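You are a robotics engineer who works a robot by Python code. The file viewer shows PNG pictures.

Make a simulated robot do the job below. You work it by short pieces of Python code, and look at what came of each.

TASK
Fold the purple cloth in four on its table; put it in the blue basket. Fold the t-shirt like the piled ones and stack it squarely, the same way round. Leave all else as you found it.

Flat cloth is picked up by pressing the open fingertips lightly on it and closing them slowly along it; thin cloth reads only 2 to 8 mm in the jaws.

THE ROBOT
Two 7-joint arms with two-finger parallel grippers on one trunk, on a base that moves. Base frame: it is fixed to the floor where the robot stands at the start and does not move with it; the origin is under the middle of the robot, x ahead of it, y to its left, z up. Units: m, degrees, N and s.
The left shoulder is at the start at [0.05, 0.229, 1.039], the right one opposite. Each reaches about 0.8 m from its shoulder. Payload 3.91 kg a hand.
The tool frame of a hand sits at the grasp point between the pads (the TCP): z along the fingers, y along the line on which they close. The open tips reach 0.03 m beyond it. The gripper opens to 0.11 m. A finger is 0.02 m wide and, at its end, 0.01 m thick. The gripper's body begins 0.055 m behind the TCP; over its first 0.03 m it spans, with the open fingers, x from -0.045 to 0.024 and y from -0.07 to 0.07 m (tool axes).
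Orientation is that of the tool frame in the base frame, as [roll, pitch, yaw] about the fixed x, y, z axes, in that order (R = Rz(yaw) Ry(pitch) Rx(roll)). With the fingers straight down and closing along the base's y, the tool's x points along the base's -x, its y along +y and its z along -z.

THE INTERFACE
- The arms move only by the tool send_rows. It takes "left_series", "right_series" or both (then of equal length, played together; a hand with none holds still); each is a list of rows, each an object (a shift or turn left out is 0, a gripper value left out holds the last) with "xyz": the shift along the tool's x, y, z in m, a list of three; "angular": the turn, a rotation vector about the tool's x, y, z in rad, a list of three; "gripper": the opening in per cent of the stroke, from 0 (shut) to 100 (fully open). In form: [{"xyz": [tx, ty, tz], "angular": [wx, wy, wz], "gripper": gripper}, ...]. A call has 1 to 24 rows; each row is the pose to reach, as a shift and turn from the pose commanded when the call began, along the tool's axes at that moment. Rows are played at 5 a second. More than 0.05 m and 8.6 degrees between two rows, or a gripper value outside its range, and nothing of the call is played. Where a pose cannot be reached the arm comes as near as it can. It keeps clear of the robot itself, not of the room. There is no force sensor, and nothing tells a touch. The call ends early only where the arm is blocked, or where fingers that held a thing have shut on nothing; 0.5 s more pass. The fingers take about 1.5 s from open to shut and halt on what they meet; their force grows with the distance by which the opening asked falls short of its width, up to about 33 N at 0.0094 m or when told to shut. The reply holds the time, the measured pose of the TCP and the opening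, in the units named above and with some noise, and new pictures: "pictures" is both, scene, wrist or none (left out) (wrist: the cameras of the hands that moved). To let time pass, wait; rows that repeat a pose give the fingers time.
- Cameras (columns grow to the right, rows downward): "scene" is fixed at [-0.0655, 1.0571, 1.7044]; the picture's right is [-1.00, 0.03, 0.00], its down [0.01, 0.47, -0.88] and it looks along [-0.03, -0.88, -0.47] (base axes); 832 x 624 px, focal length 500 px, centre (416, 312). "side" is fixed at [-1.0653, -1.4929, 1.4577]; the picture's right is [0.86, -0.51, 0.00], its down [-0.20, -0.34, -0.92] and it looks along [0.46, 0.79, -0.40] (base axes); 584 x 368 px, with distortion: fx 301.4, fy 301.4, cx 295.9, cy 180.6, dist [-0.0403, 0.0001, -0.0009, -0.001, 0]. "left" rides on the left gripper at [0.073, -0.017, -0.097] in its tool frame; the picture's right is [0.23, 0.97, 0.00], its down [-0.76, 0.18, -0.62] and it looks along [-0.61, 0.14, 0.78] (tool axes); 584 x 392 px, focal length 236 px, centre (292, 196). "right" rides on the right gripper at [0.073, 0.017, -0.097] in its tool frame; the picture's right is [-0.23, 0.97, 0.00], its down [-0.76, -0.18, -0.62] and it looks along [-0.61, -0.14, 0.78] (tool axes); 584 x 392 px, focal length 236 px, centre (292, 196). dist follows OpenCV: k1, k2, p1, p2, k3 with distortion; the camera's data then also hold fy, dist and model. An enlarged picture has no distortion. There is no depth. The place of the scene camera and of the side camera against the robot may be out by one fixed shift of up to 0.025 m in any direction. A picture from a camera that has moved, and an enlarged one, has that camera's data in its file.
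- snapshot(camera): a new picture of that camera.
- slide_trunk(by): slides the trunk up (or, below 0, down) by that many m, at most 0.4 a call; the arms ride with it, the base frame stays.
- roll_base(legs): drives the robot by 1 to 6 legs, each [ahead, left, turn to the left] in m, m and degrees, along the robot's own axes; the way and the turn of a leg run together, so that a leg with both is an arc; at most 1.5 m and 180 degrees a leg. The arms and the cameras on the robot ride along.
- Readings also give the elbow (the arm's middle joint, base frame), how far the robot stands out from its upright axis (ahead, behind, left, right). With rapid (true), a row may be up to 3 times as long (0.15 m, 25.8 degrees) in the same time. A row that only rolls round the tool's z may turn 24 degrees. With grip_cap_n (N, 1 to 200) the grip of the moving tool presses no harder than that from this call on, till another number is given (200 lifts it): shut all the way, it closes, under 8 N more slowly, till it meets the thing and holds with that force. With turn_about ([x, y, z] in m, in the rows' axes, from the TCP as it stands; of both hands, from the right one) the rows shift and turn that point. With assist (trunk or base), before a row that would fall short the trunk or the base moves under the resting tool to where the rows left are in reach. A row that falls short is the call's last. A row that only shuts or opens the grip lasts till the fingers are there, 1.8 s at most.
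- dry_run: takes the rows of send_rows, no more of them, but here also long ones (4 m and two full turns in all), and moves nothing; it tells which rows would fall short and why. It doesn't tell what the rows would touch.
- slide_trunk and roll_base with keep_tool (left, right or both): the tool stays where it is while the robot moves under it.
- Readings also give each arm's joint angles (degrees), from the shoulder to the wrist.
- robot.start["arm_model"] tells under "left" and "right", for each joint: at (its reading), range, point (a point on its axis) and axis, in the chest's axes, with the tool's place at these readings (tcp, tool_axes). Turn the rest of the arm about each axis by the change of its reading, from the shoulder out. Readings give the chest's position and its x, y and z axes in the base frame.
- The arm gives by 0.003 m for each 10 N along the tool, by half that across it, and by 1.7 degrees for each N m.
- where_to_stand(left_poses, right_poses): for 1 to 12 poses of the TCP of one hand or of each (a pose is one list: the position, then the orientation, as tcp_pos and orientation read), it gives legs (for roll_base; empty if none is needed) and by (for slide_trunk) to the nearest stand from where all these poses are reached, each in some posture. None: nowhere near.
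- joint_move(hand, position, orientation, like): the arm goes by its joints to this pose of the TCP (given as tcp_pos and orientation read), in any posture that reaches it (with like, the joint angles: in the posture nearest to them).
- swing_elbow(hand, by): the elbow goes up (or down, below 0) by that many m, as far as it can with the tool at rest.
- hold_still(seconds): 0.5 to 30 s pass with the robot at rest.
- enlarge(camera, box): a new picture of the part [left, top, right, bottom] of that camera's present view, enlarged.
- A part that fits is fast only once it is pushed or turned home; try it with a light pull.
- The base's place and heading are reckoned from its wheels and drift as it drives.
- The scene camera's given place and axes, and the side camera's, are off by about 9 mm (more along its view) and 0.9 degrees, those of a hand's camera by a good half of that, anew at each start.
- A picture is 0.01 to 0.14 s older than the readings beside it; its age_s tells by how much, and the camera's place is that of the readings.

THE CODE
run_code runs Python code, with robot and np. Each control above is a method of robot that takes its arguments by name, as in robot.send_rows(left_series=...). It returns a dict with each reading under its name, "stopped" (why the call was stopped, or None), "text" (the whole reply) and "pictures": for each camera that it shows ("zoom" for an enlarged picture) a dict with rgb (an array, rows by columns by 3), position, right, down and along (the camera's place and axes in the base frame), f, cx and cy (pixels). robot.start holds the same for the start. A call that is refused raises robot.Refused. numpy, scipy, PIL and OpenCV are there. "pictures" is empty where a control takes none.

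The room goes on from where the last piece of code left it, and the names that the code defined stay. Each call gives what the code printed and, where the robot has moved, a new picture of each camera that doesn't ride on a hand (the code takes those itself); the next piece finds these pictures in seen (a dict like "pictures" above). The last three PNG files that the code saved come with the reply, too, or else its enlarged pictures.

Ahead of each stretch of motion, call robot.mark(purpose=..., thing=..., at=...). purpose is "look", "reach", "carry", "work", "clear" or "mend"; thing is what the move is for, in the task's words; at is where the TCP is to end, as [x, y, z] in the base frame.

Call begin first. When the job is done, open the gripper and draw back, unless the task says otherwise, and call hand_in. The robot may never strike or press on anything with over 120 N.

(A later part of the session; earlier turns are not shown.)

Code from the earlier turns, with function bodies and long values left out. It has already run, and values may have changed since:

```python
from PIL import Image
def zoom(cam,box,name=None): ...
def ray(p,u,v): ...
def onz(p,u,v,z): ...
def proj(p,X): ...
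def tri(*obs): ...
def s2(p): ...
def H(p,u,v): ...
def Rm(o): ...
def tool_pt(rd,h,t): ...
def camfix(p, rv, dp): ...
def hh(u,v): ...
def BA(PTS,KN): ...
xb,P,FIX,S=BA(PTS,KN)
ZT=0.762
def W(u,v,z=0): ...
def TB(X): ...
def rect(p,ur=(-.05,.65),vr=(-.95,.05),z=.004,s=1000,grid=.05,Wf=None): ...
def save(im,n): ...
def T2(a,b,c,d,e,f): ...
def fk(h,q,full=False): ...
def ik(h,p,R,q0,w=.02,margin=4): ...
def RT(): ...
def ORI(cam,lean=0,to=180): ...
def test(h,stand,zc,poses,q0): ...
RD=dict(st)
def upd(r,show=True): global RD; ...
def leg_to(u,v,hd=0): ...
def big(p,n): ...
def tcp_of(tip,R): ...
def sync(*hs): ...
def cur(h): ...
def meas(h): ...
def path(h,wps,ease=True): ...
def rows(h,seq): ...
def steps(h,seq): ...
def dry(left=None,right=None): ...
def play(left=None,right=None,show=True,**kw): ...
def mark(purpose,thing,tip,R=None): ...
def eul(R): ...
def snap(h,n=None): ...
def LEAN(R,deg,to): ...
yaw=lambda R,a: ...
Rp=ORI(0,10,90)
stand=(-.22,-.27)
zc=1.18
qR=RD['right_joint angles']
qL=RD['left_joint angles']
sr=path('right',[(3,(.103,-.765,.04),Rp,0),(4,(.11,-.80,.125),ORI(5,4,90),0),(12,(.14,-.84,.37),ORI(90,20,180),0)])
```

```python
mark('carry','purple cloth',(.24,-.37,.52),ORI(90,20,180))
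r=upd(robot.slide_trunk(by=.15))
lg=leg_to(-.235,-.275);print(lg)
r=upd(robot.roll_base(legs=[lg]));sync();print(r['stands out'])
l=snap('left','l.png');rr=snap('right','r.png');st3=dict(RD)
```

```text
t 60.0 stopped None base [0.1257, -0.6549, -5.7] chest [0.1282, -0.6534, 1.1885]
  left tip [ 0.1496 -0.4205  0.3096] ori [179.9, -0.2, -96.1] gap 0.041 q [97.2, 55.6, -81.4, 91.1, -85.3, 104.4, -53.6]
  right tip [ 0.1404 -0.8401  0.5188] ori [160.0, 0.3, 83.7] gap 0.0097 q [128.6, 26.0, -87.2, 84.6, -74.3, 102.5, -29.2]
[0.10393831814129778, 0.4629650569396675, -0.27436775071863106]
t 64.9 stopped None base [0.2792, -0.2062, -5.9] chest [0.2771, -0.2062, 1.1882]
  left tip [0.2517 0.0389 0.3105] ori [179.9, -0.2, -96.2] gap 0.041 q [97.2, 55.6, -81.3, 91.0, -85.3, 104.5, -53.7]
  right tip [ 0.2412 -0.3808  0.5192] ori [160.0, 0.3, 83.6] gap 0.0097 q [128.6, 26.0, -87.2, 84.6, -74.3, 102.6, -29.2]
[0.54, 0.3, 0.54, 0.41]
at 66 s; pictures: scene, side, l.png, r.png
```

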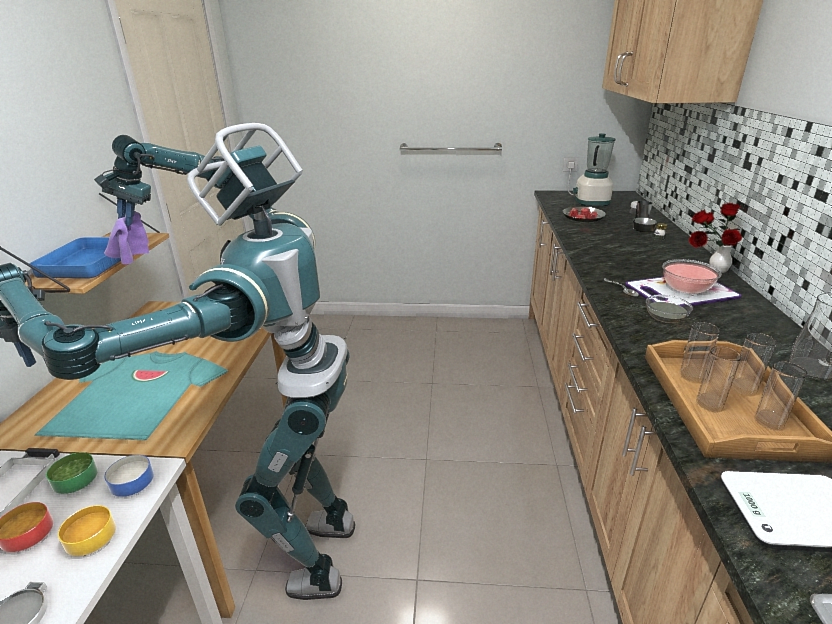

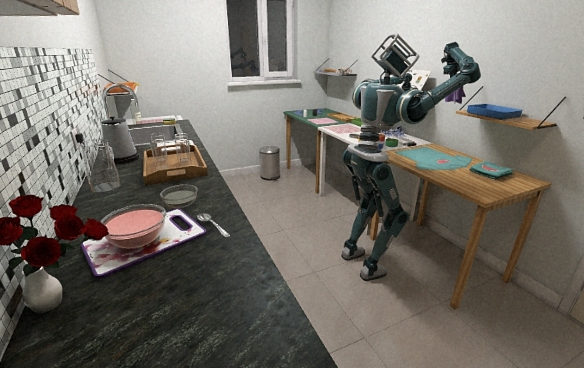

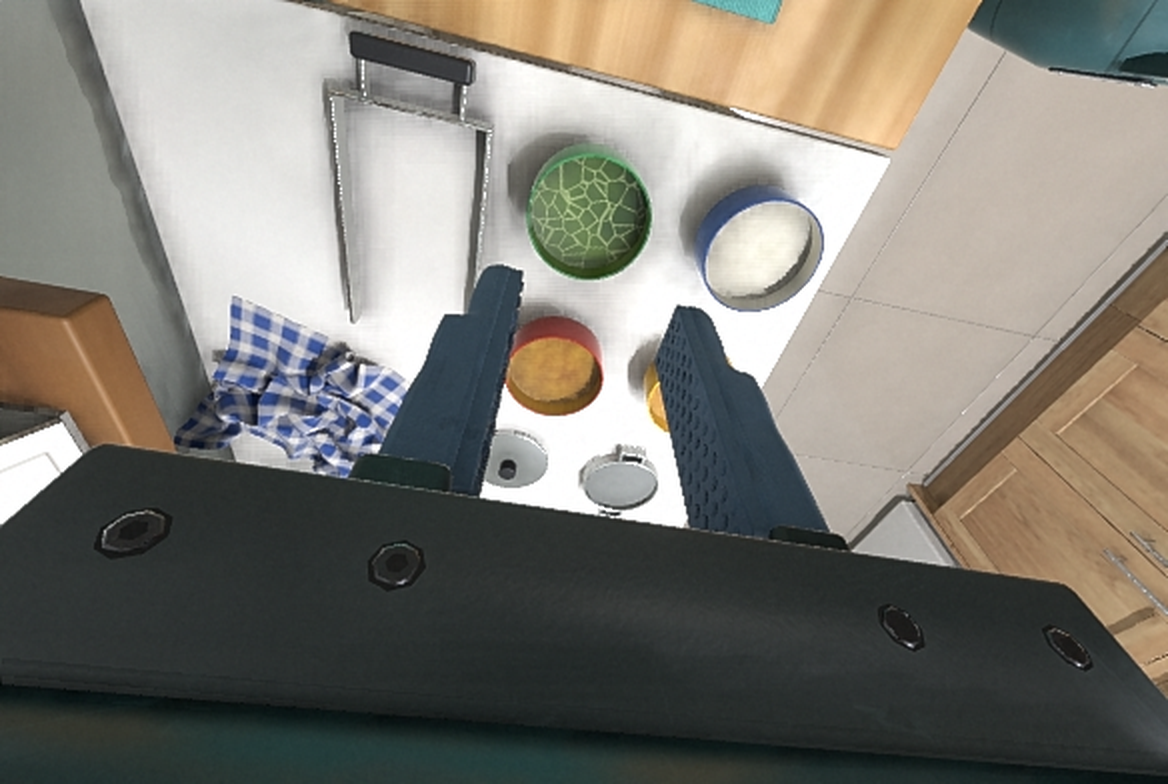

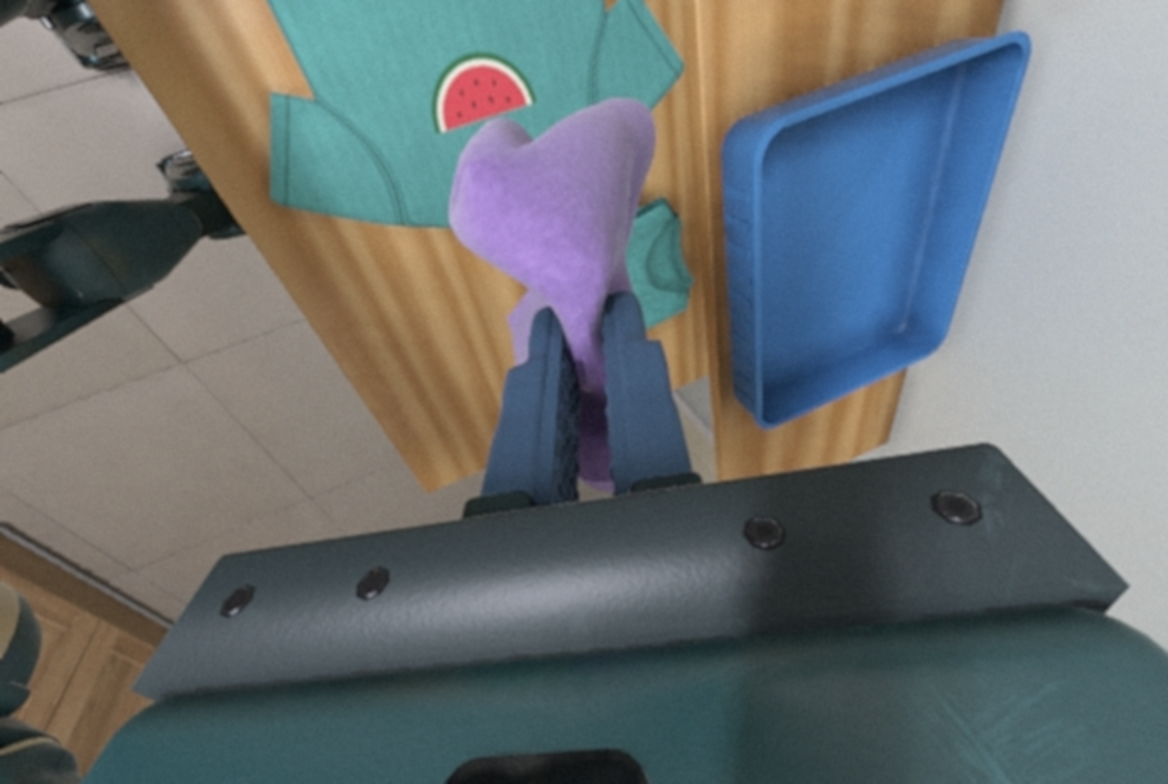

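```python
print('tf+',TB(onz(l,*hh(893,149),ZT)),'hf',TB(onz(l,*hh(775,23),ZT+.004)),TB(P['hf']))
print('sft',TB(onz(rr,*hh(270,203),ZT+.004)),TB(P['sft']),'sfl',TB(onz(rr,*hh(271,93),ZT+.004)),TB(P['sfl']),'sbt',TB(onz(rr,*hh(684,68),ZT+.004)),TB(P['sbt']),'tf-',TB(onz(rr,*hh(428,492),ZT)))
save(rect(rr,ur=(.3,.68),vr=(-.72,-.3),z=.385,s=2000,grid=.02),'a.png')
Z=zoom('scene',[60,185,180,275],'z4.png');Zs=zoom('side',[425,65,505,115],'z5.png')
```

```text
tf+ [0.0043 0.0018 0.    ] hf [ 0.1372 -0.0515  0.004 ] [ 0.1381 -0.0548  0.0043]
sft [ 0.0436 -0.3887  0.004 ] [ 0.0451 -0.3899  0.0044] sfl [ 0.1034 -0.2976  0.004 ] [ 0.1019 -0.301   0.0046] sbt [ 0.5649 -0.3935  0.004 ] [ 0.5658 -0.3896  0.0037] tf- [ 0.002  -0.8824  0.    ]
at 66 s; pictures: a.png, z4.png, z5.png
```

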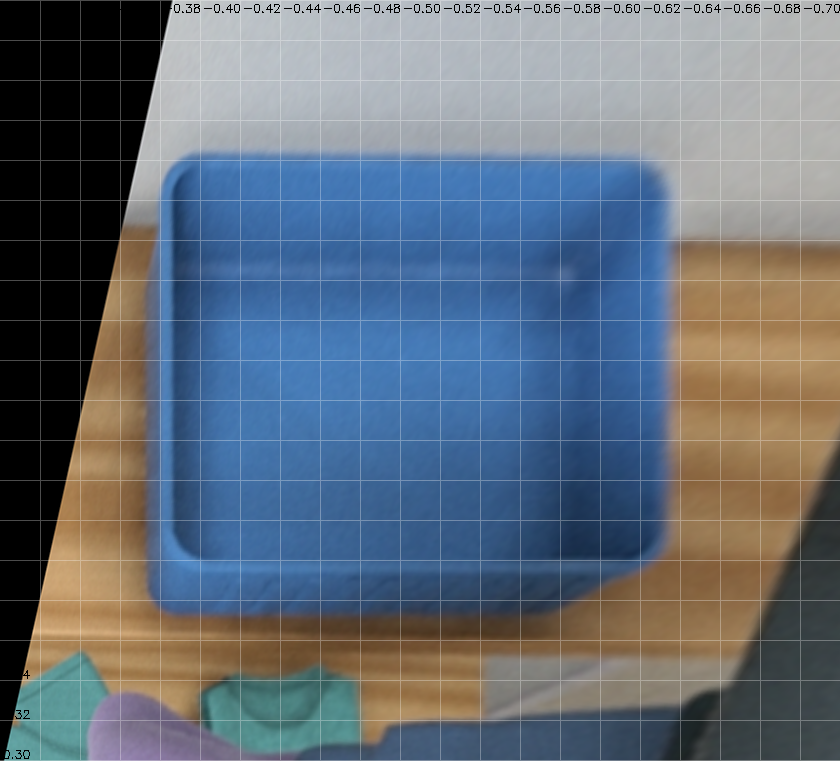

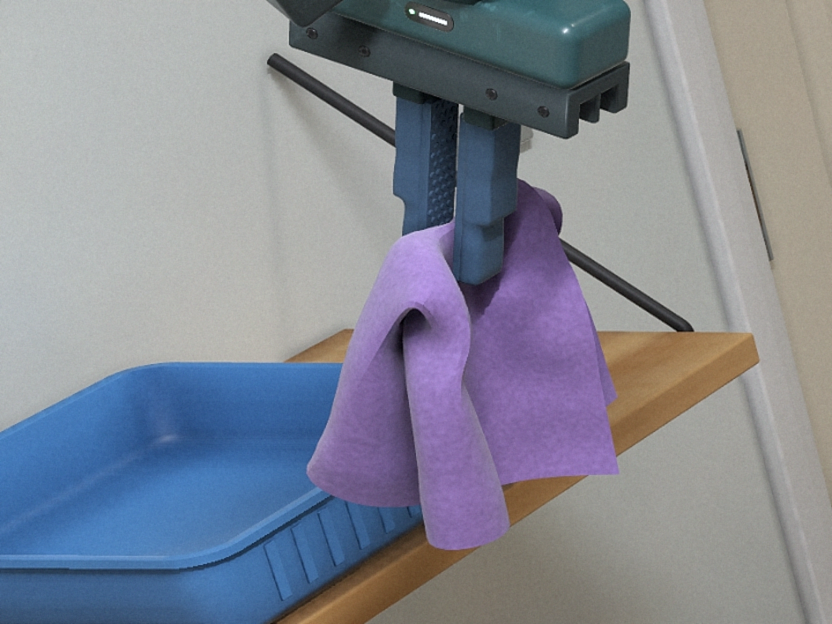

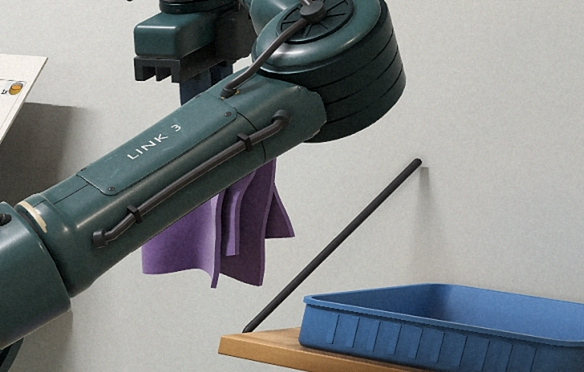

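```python
sr=path('right',[(6,(.37,-.48,.535),ORI(90,38,180),0),(7,(.53,-.506,.52),ORI(90,54,180),0),(3,(.555,-.508,.482),ORI(90,56,180),0)])
dry(right=sr)
mark('carry','purple cloth',(.555,-.508,.482),ORI(90,56,180))
play(right=sr)
rr=snap('right','r.png');Z=zoom('scene',[20,195,150,292],'z4.png');Zs=zoom('side',[455,75,535,125],'z5.png')
```

```text
right 16 (np.float64(0.03), np.float64(3.0))
every row is in reach
t 69.5 stopped None base [0.2793, -0.206, -5.9] chest [0.2767, -0.2059, 1.1886]
  left tip [0.2517 0.0394 0.3103] ori [179.9, -0.2, -96.2] gap 0.041 q [97.2, 55.6, -81.3, 91.0, -85.3, 104.5, -53.7]
  right tip [ 0.5548 -0.508   0.4821] ori [124.0, -0.1, 84.1] gap 0.0097 q [108.0, 20.3, -90.7, 40.9, -104.7, 54.3, -64.5]
    right meas-cmd mm [-0.2  0.   0.1] deg 0.1
at 70 s; pictures: scene, side, r.png, z4.png, z5.png
```

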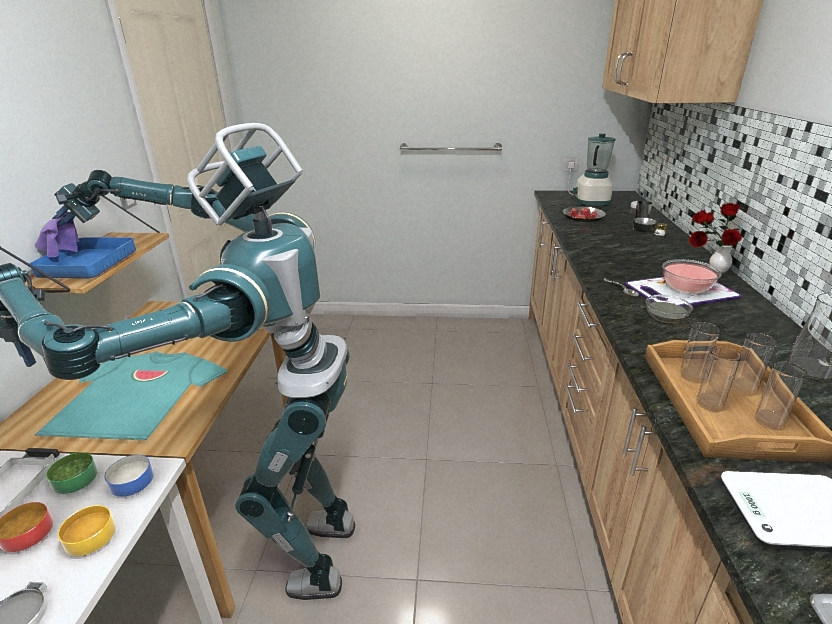

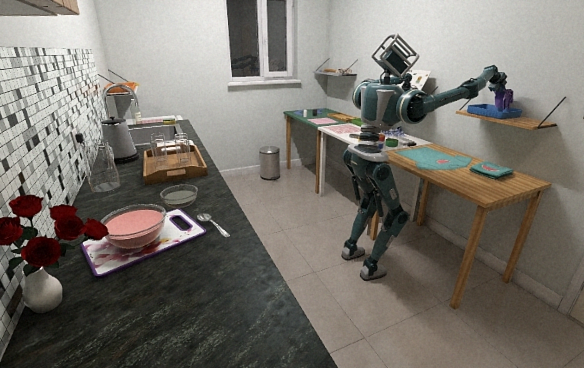

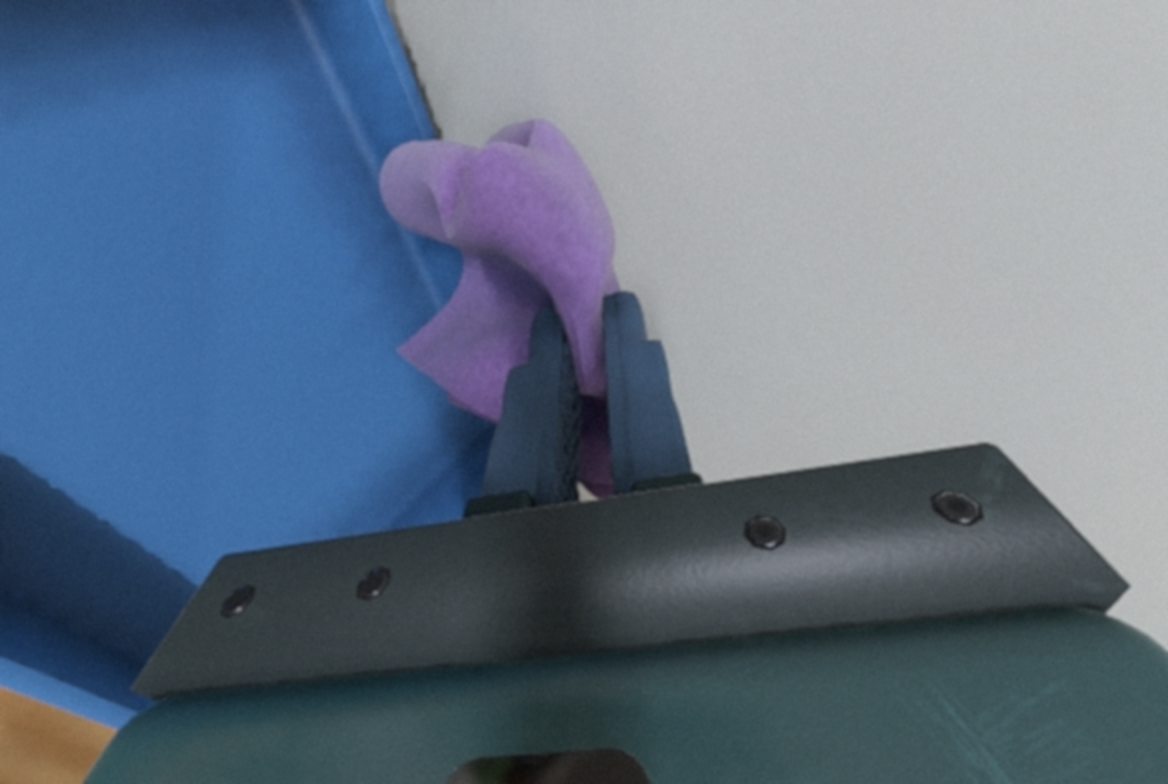

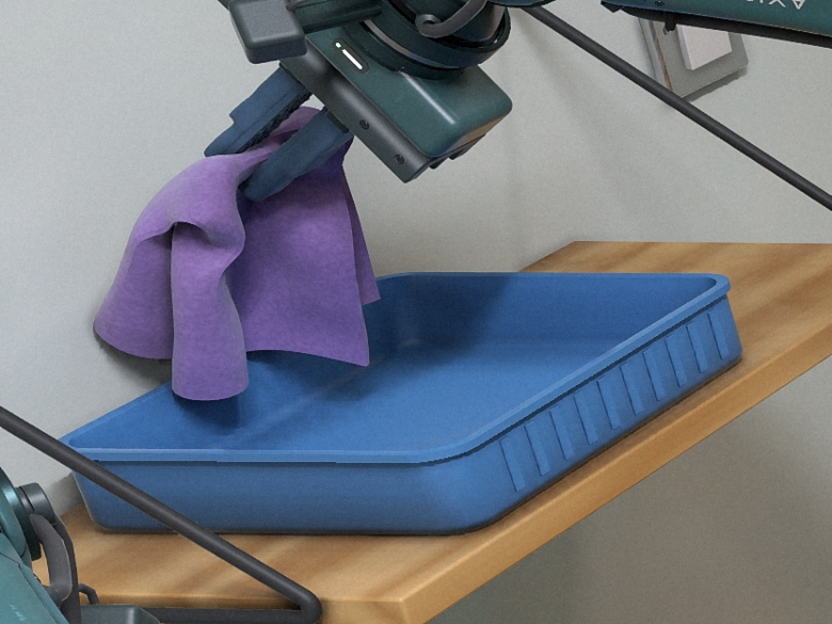

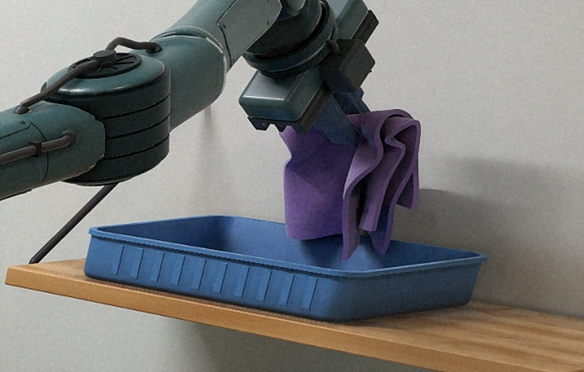

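```python
sr=path('right',[(3,(.540,-.508,.452),ORI(90,53,180),0),(4,(.490,-.508,.420),ORI(90,46,180),0),(5,(.445,-.508,.380),ORI(90,37,180),0)])
dry(right=sr)
mark('carry','purple cloth',(.445,-.508,.38),ORI(90,37,180))
play(right=sr)
rr=snap('right','r.png');Z=zoom('scene',[20,195,150,292],'z4.png');Zs=zoom('side',[455,75,535,125],'z5.png')
```

```text
right 12 (np.float64(0.015), np.float64(1.8))
every row is in reach
t 72.5 stopped None base [0.2793, -0.206, -5.9] chest [0.2768, -0.2058, 1.1885]
  left tip [0.2518 0.0395 0.3102] ori [179.9, -0.2, -96.2] gap 0.041 q [97.2, 55.6, -81.3, 91.0, -85.3, 104.5, -53.7]
  right tip [ 0.445  -0.5075  0.3798] ori [143.1, 0.3, 84.2] gap 0.0095 q [108.2, 35.7, -96.1, 73.0, -100.2, 69.5, -50.5]
    right meas-cmd mm [ 0.   0.5 -0.2] deg 0.4
at 73 s; pictures: scene, side, r.png, z4.png, z5.png
```

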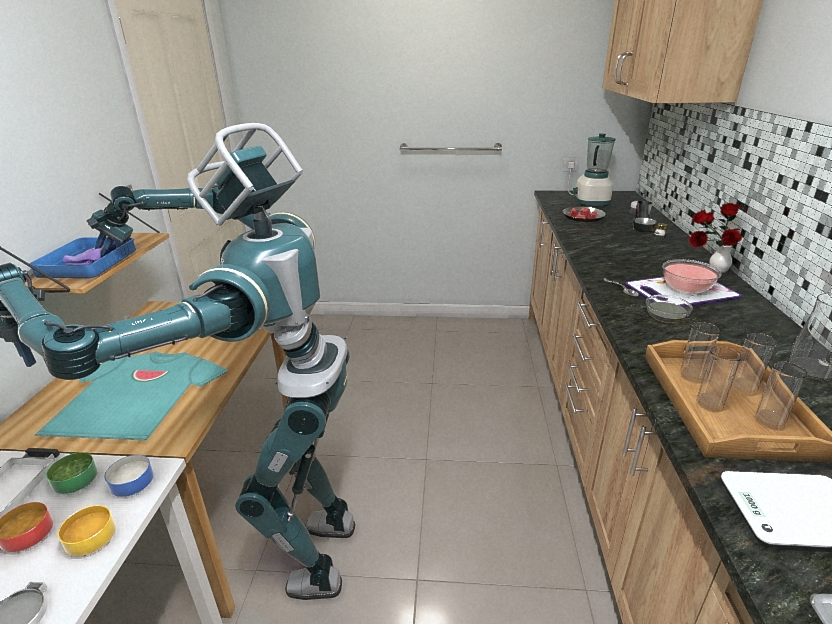

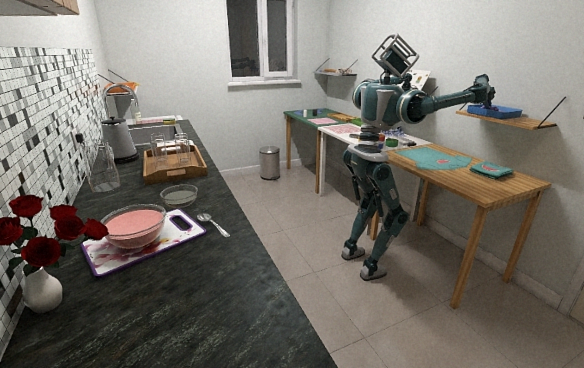

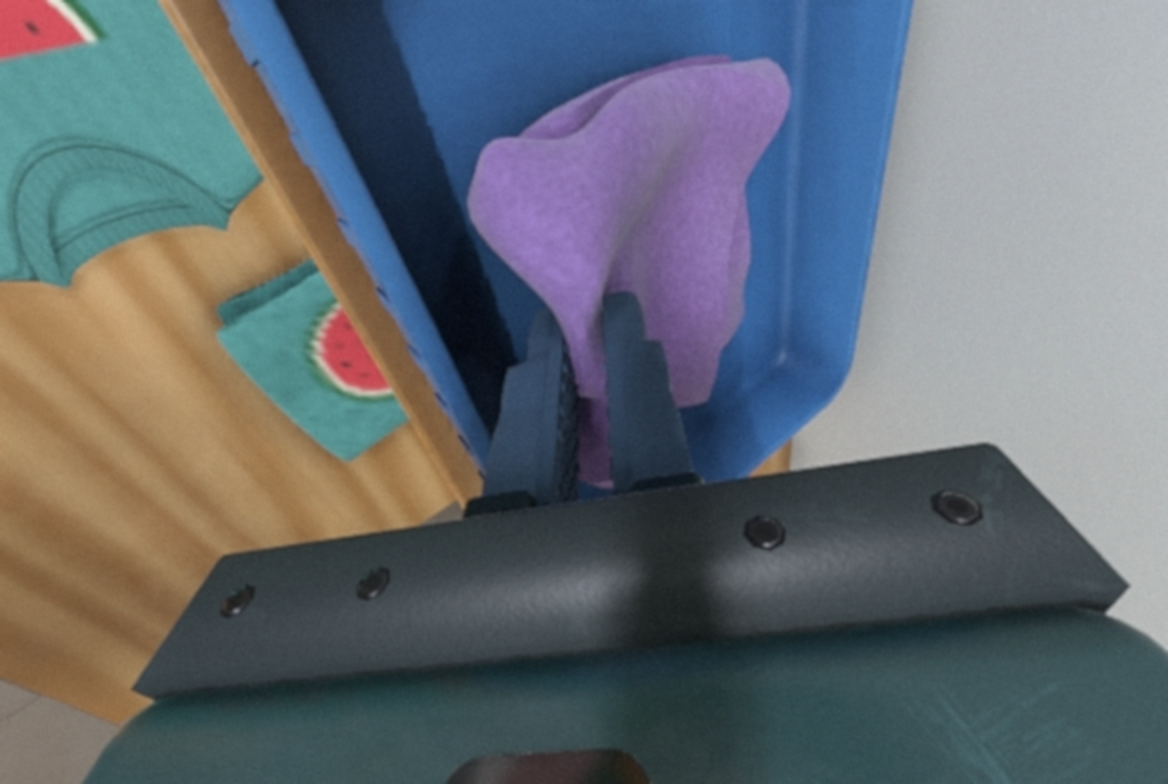

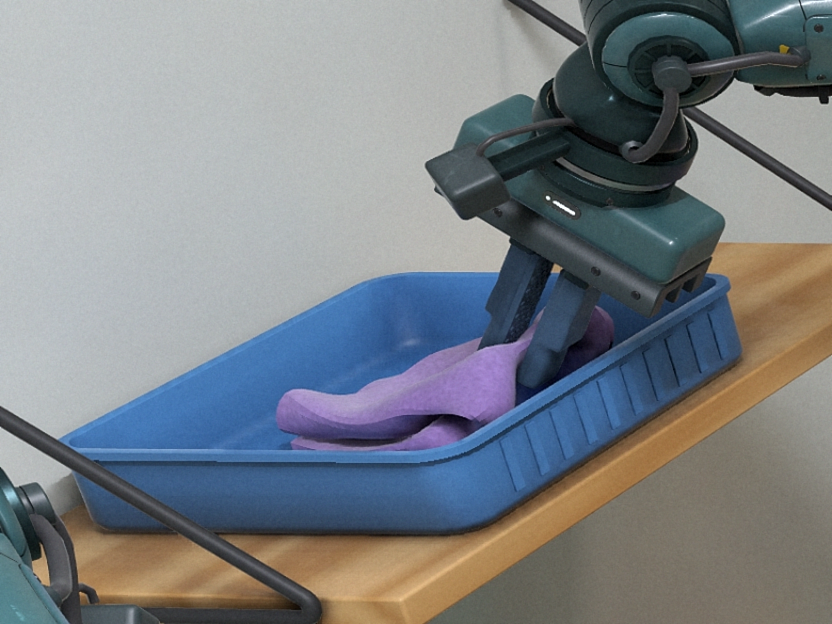

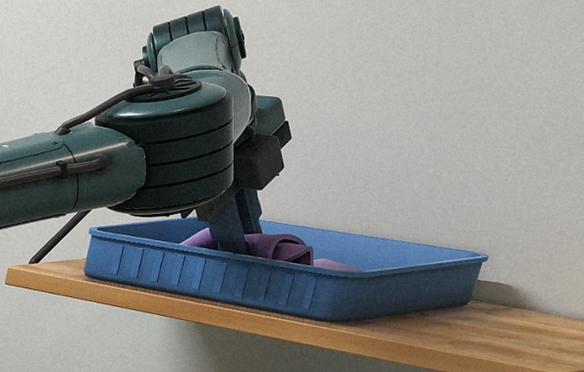

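```python
sr=path('right',[(3,(.451,-.508,.383),ORI(90,36,180),.032),(4,(.425,-.508,.432),ORI(90,36,180),.036),(3,(.385,-.505,.46),ORI(90,32,180),.036)])
mark('clear','purple cloth',(.385,-.505,.46),ORI(90,32,180))
play(right=sr)
rr=snap('right','r.png');Z=zoom('scene',[20,215,140,305],'z4.png');Zs=zoom('side',[460,90,530,134],'z5.png')
```

```text
t 75.0 stopped None base [0.2793, -0.206, -5.9] chest [0.2768, -0.2058, 1.1885]
  left tip [0.2518 0.0395 0.3102] ori [179.9, -0.2, -96.2] gap 0.041 q [97.2, 55.6, -81.3, 91.0, -85.3, 104.5, -53.7]
  right tip [ 0.3847 -0.5046  0.4607] ori [147.7, 0.0, 84.2] gap 0.0364 q [117.2, 37.5, -91.9, 76.8, -92.7, 84.0, -50.8]
    right meas-cmd mm [-0.3  0.4  0.7] deg 0.3
at 75 s; pictures: scene, side, r.png, z4.png, z5.png
```

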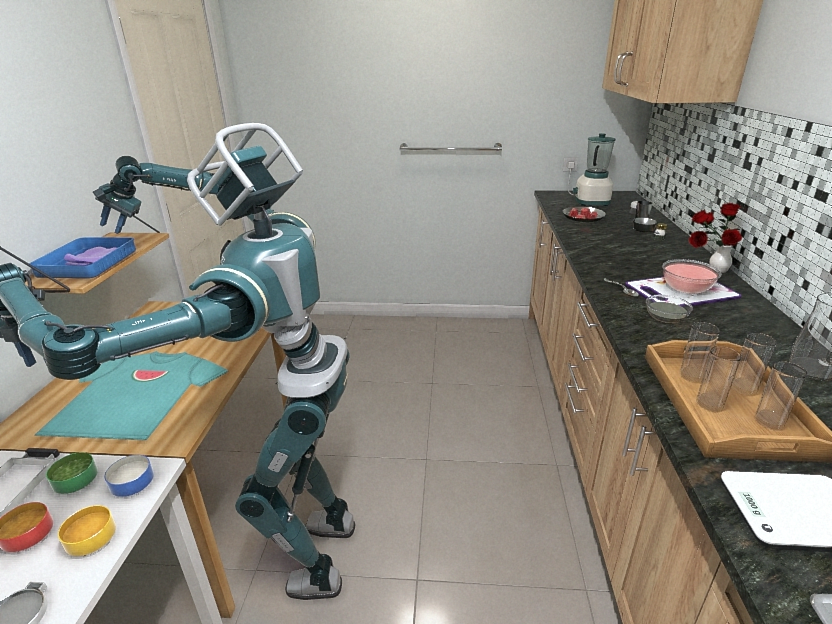

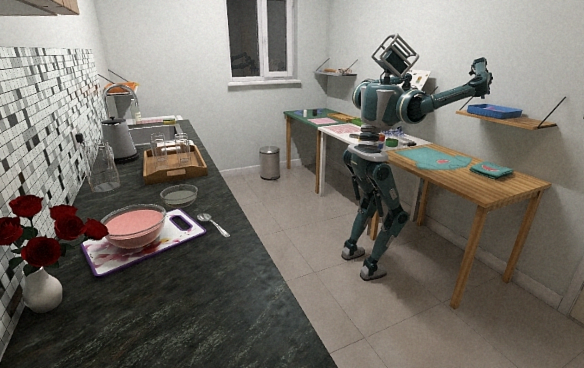

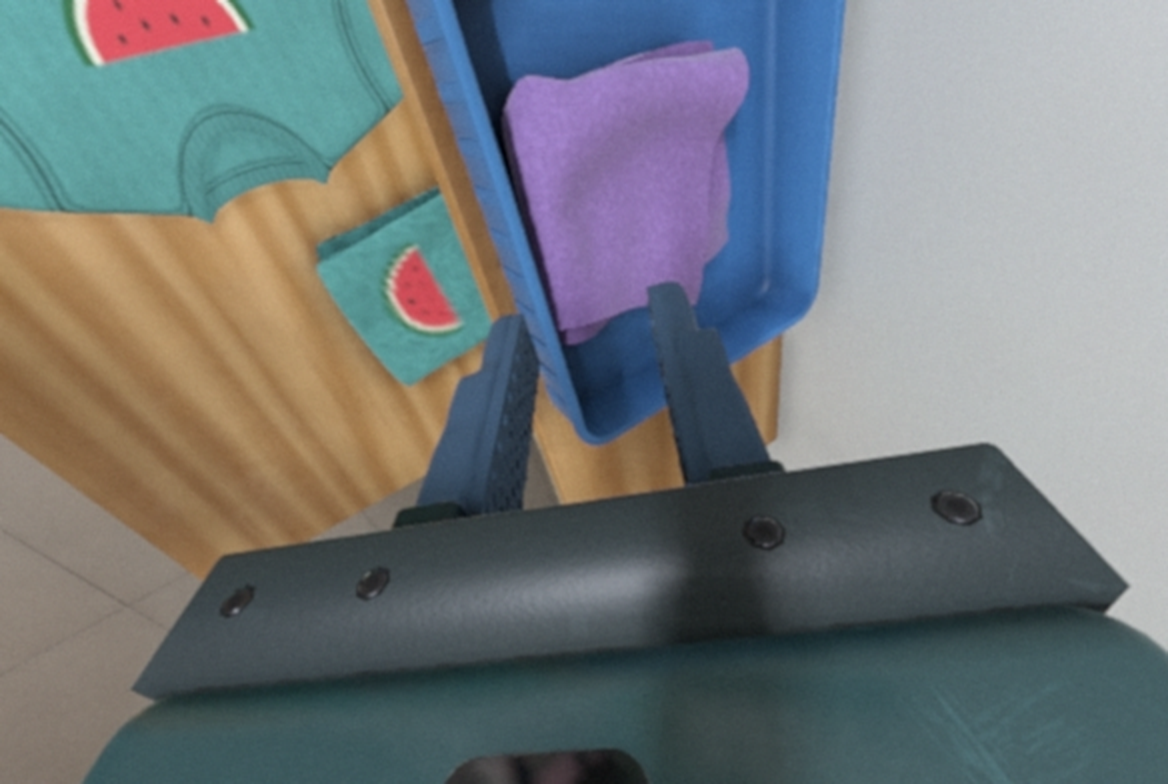

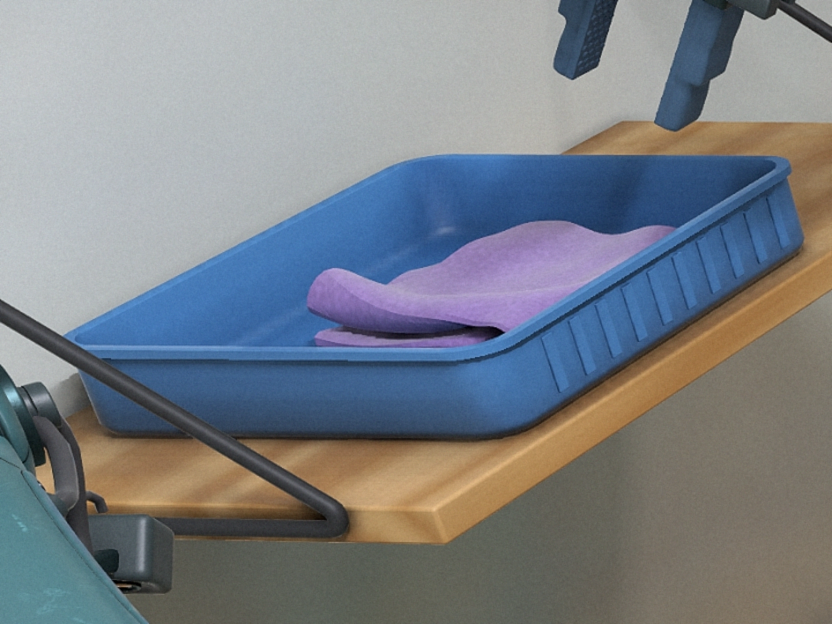

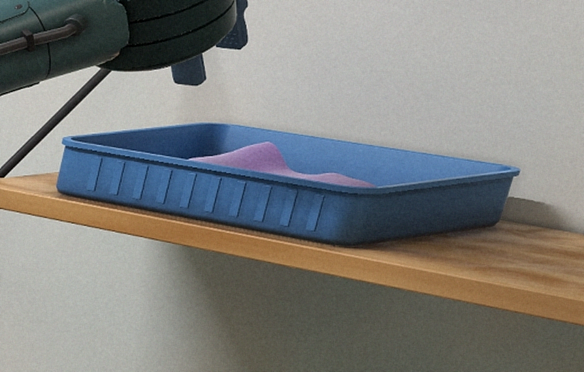

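```python
a=zoom('right',[200,10,440,190],'r.png')
Zb=zoom('scene',[55,238,125,290],'z4.png')
save(rect(rr,ur=(.38,.62),vr=(-.66,-.38),z=.36,s=3000,grid=.02),'a.png')
X,r_=tri((FIX('scene',Z),552,221),(FIX('side',Zs),268,142));print(TB(X),r_)
X,r_=tri((FIX('scene',Z),322,272),(rr,*hh(738,52)));print(TB(X),r_)
```

```text
[ 0.4547 -0.5161  0.3959] [0.0033, 0.0033]
[ 0.5286 -0.4601  0.3872] [0.0014, 0.0014]
at 75 s; pictures: r.png, z4.png, a.png
```

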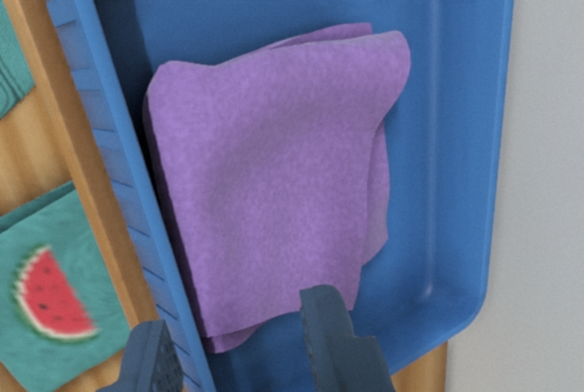

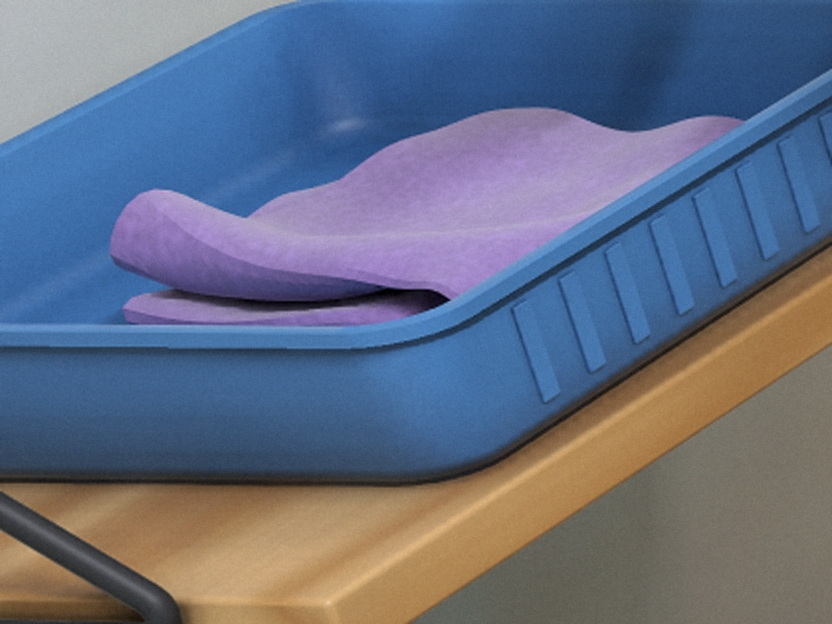

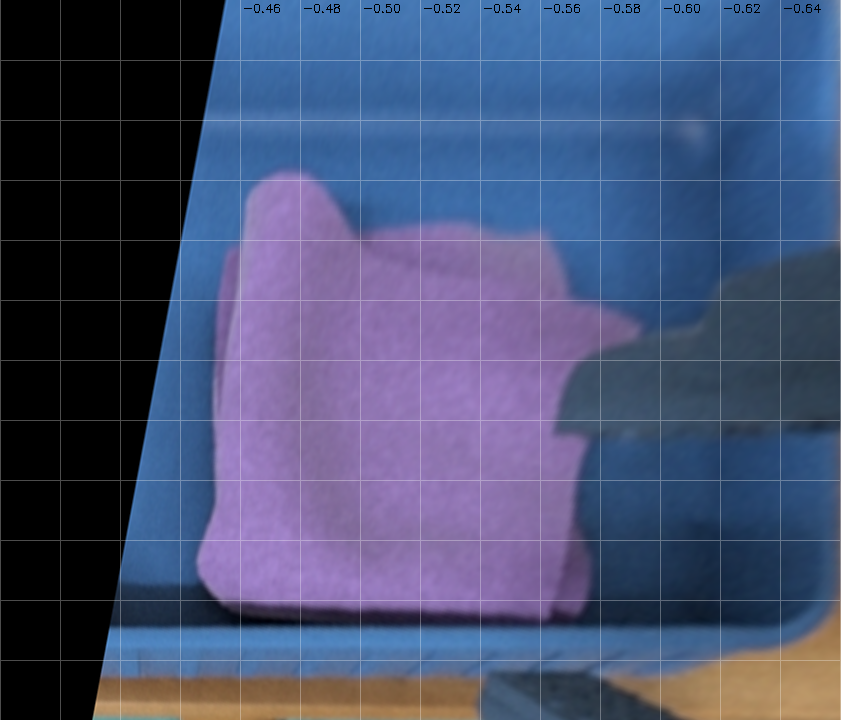

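```python
def onv(p,u,v,vv):
    o,d=ray(p,u,v);a=TB(o);b=TB(o+d)-a;return a+b*(vv-a[1])/b[1]
def onu(p,u,v,uu):
    o,d=ray(p,u,v);a=TB(o);b=TB(o+d)-a;return a+b*(uu-a[0])/b[0]
Zs=zoom('side',[478,102,508,121],'z5.png')
for vv in(-.54,-.56,-.57):
    print([onv(FIX('scene',Zb),u,v,vv) for u,v in((530,108),(630,132),(710,116),(400,142),(340,180))])
a=zoom('right',[270,110,390,190],'r.png')
```

```text
[array([ 0.4733, -0.54  ,  0.3835]), array([ 0.4461, -0.54  ,  0.3767]), array([ 0.421 , -0.54  ,  0.3817]), array([ 0.5153, -0.54  ,  0.373 ]), array([ 0.5371, -0.54  ,  0.3614])]
[array([ 0.4892, -0.56  ,  0.3759]), array([ 0.4616, -0.56  ,  0.3689]), array([ 0.4362, -0.56  ,  0.374 ]), array([ 0.5317, -0.56  ,  0.3652]), array([ 0.5539, -0.56  ,  0.3534])]
[array([ 0.4971, -0.57  ,  0.372 ]), array([ 0.4694, -0.57  ,  0.3651]), array([ 0.4438, -0.57  ,  0.3702]), array([ 0.5399, -0.57  ,  0.3613]), array([ 0.5622, -0.57  ,  0.3494])]
at 75 s; pictures: z5.png, r.png
```

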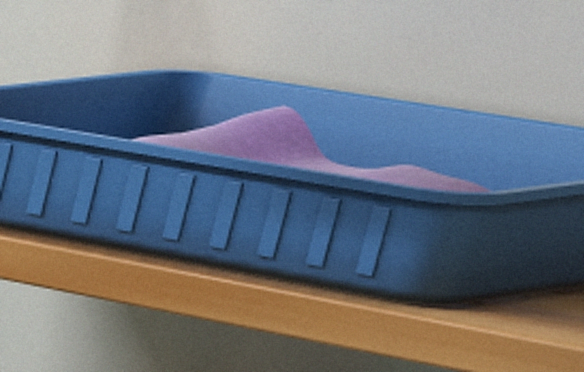

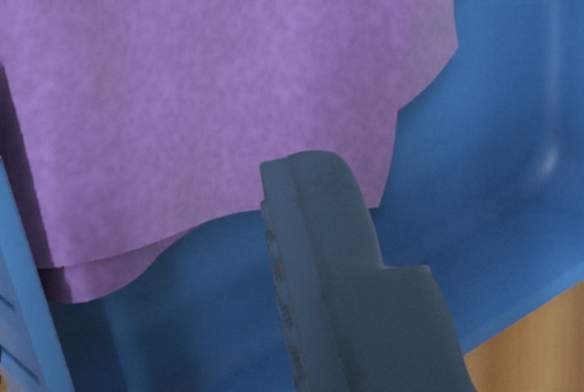

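```python
RL=ORI(-90);RR=ORI(90)
sr=path('right',[(5,(.275,-.49,.42),ORI(90,22,180),.042),(8,(.222,-.465,.15),ORI(90,4,180),.042),(5,(.216,-.459,.025),RR,.042)])
sl=path('left',[(5,(.24,.01,.27),RL,.042),(8,(.22,-.06,.11),RL,.042),(5,(.216,-.071,.025),RL,.042)])
dry(sl,sr)
mark('reach','t-shirt',(.216,-.459,.025))
play(sl,sr)
l=snap('left','l.png');rr=snap('right','r.png')
def rsave(p,n,**k): save(rect(p,**k),n)
rsave(l,'a.png',ur=(.1,.36),vr=(-.2,0),s=2500,grid=.02);rsave(rr,'b.png',ur=(.1,.36),vr=(-.54,-.34),s=2500,grid=.02)
save(np.hstack([np.array(Image.open('a.png')),np.array(Image.open('b.png'))]),'c.png');big(l,'l.png');big(rr,'r.png')
```

```text
left 18 (np.float64(0.025), np.float64(0.1))
right 18 (np.float64(0.041), np.float64(2.3))
every row is in reach
t 79.2 stopped None base [0.2793, -0.206, -5.9] chest [0.2767, -0.2059, 1.1883]
  left tip [ 0.2161 -0.0703  0.0253] ori [179.9, 0.0, -96.1] gap 0.041 q [69.4, 43.8, -95.1, 95.6, -107.3, 72.6, -34.9]
  right tip [ 0.2161 -0.4589  0.0248] ori [179.8, 0.1, 83.9] gap 0.0423 q [80.4, 38.2, -110.5, 94.9, -101.0, 64.6, -29.5]
    left meas-cmd mm [0.1 0.7 0.3] deg 0.2
    right meas-cmd mm [ 0.1  0.1 -0.2] deg 0.3
at 79 s; pictures: scene, side, c.png, l.png, r.png
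```

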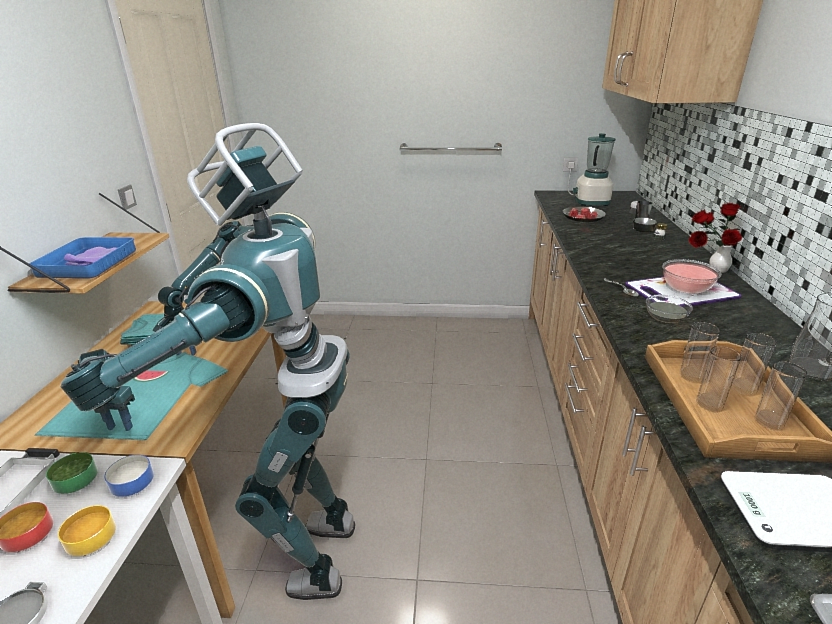

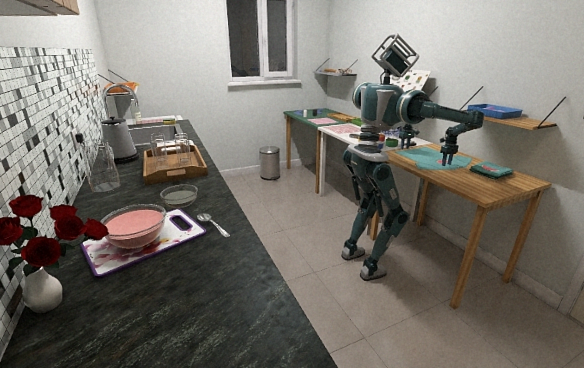

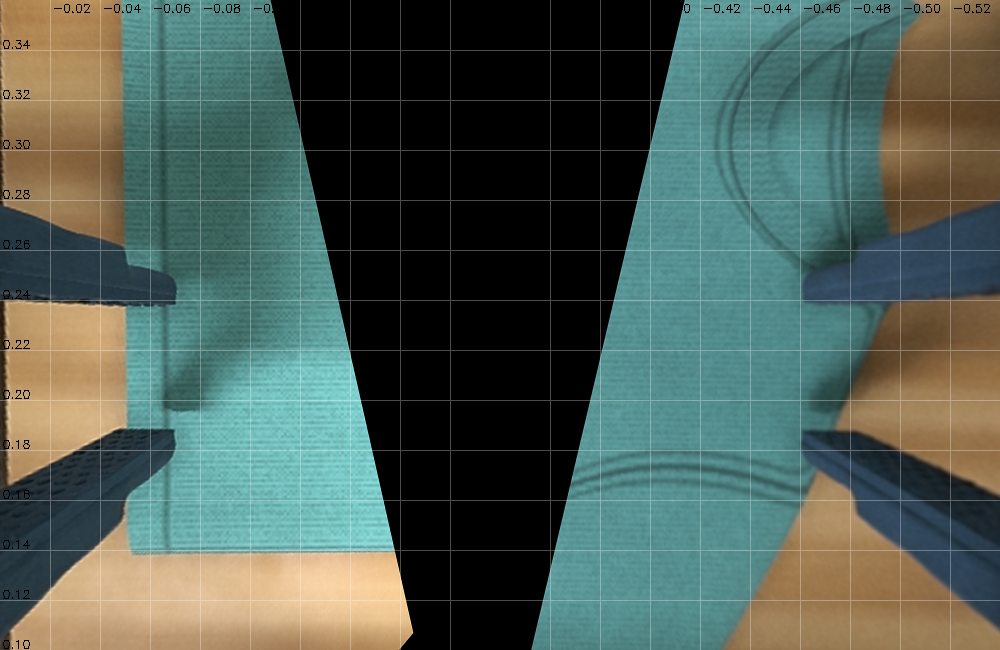

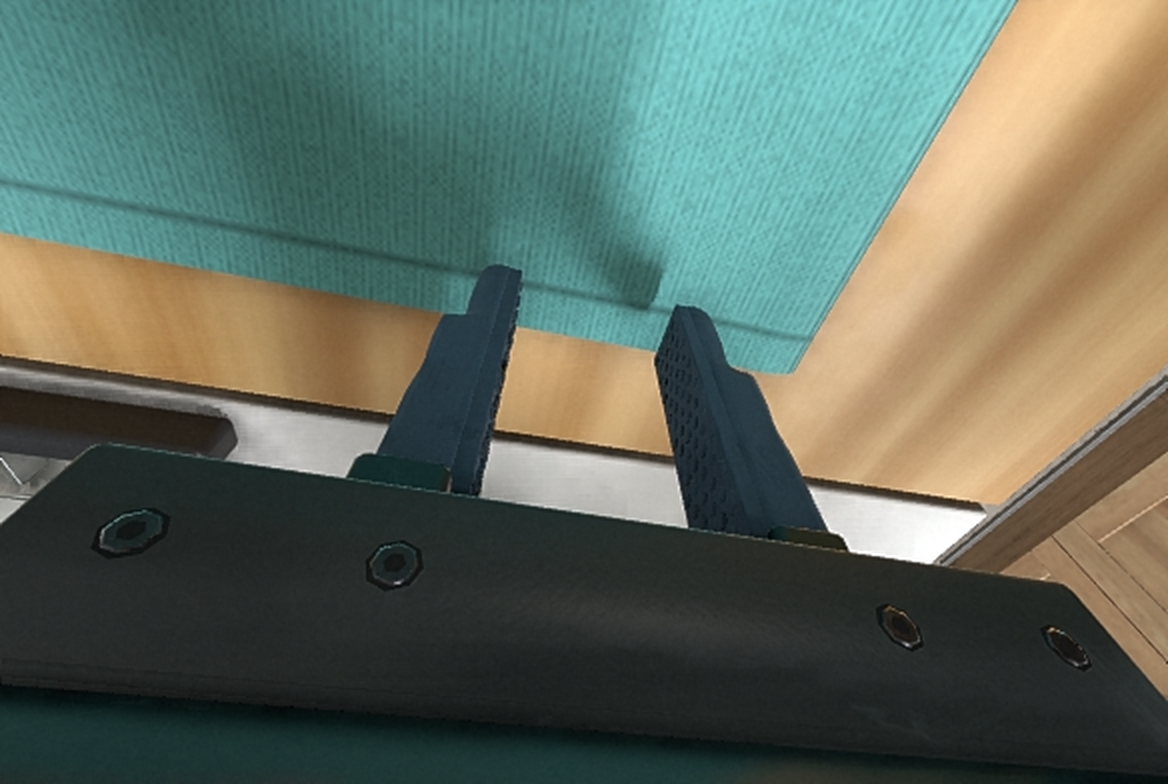

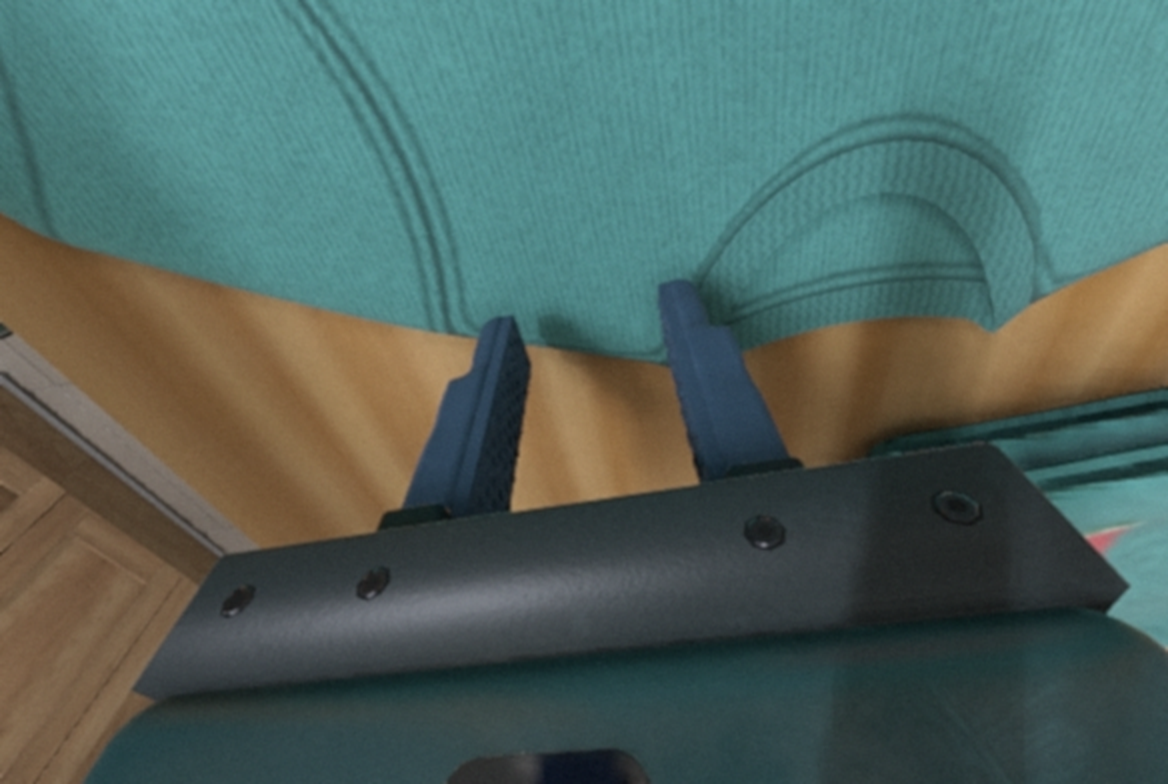

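```python
mark('reach','t-shirt',(.216,-.463,.002))
play(path('left',[(3,(.216,-.069,.008),None,None),(2,(.216,-.069,.0025),None,None)]),path('right',[(3,(.216,-.463,.008),None,None),(2,(.216,-.463,.002),None,None)]))
```

```text
t 80.4 stopped None base [0.2793, -0.206, -5.9] chest [0.2763, -0.2059, 1.1895]
  left tip [ 0.2163 -0.0684  0.0036] ori [180.0, 0.0, -96.1] gap 0.0409 q [67.1, 42.8, -95.8, 92.8, -108.8, 70.0, -35.7]
  right tip [ 0.2162 -0.4631  0.003 ] ori [179.7, 0.2, 83.9] gap 0.0423 q [78.5, 37.2, -112.1, 92.2, -102.0, 61.7, -30.1]
    left meas-cmd mm [0.3 0.6 1.1] deg 0.1
    right meas-cmd mm [ 0.2 -0.1  1. ] deg 0.4
at 80 s; pictures: scene, side
```

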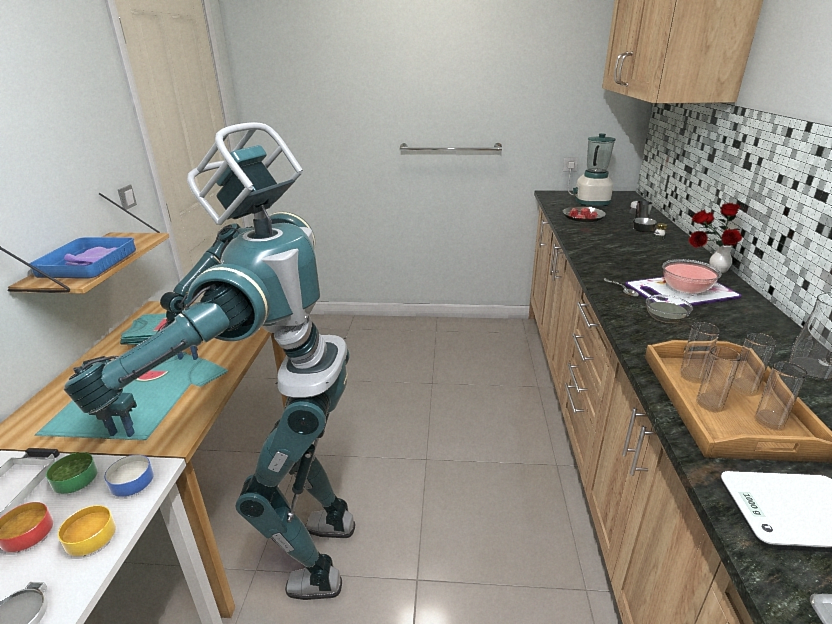

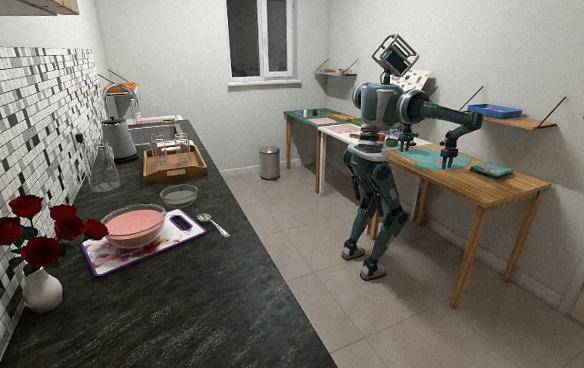

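```python
mark('work','t-shirt',(.216,-.463,.0))
play(path('left',[(1,(.216,-.069,.0003),None,None),(6,None,None,0)]),path('right',[(1,(.216,-.463,-.0002),None,None),(6,None,None,0)]))
a=zoom('left',[200,90,400,224],'l.png');b=zoom('right',[195,90,395,224],'r.png');Z=zoom('scene',[85,400,165,460],'z4.png')
```

```text
t 87.6 stopped None base [0.2793, -0.206, -5.9] chest [0.2759, -0.2058, 1.1893]
  left tip [ 0.2161 -0.069   0.0035] ori [-180.0, -0.2, -95.8] gap 0.0074 q [67.0, 42.8, -95.7, 92.8, -108.7, 69.9, -35.5]
  right tip [ 0.2165 -0.4619  0.0024] ori [179.9, -0.1, 84.1] gap 0.0038 q [78.3, 37.1, -111.9, 91.9, -101.6, 61.6, -30.7]
    left meas-cmd mm [ 0.1 -0.   3.2] deg 0.3
    right meas-cmd mm [0.5 1.1 2.6] deg 0.2
at 88 s; pictures: scene, side, l.png, r.png, z4.png
```

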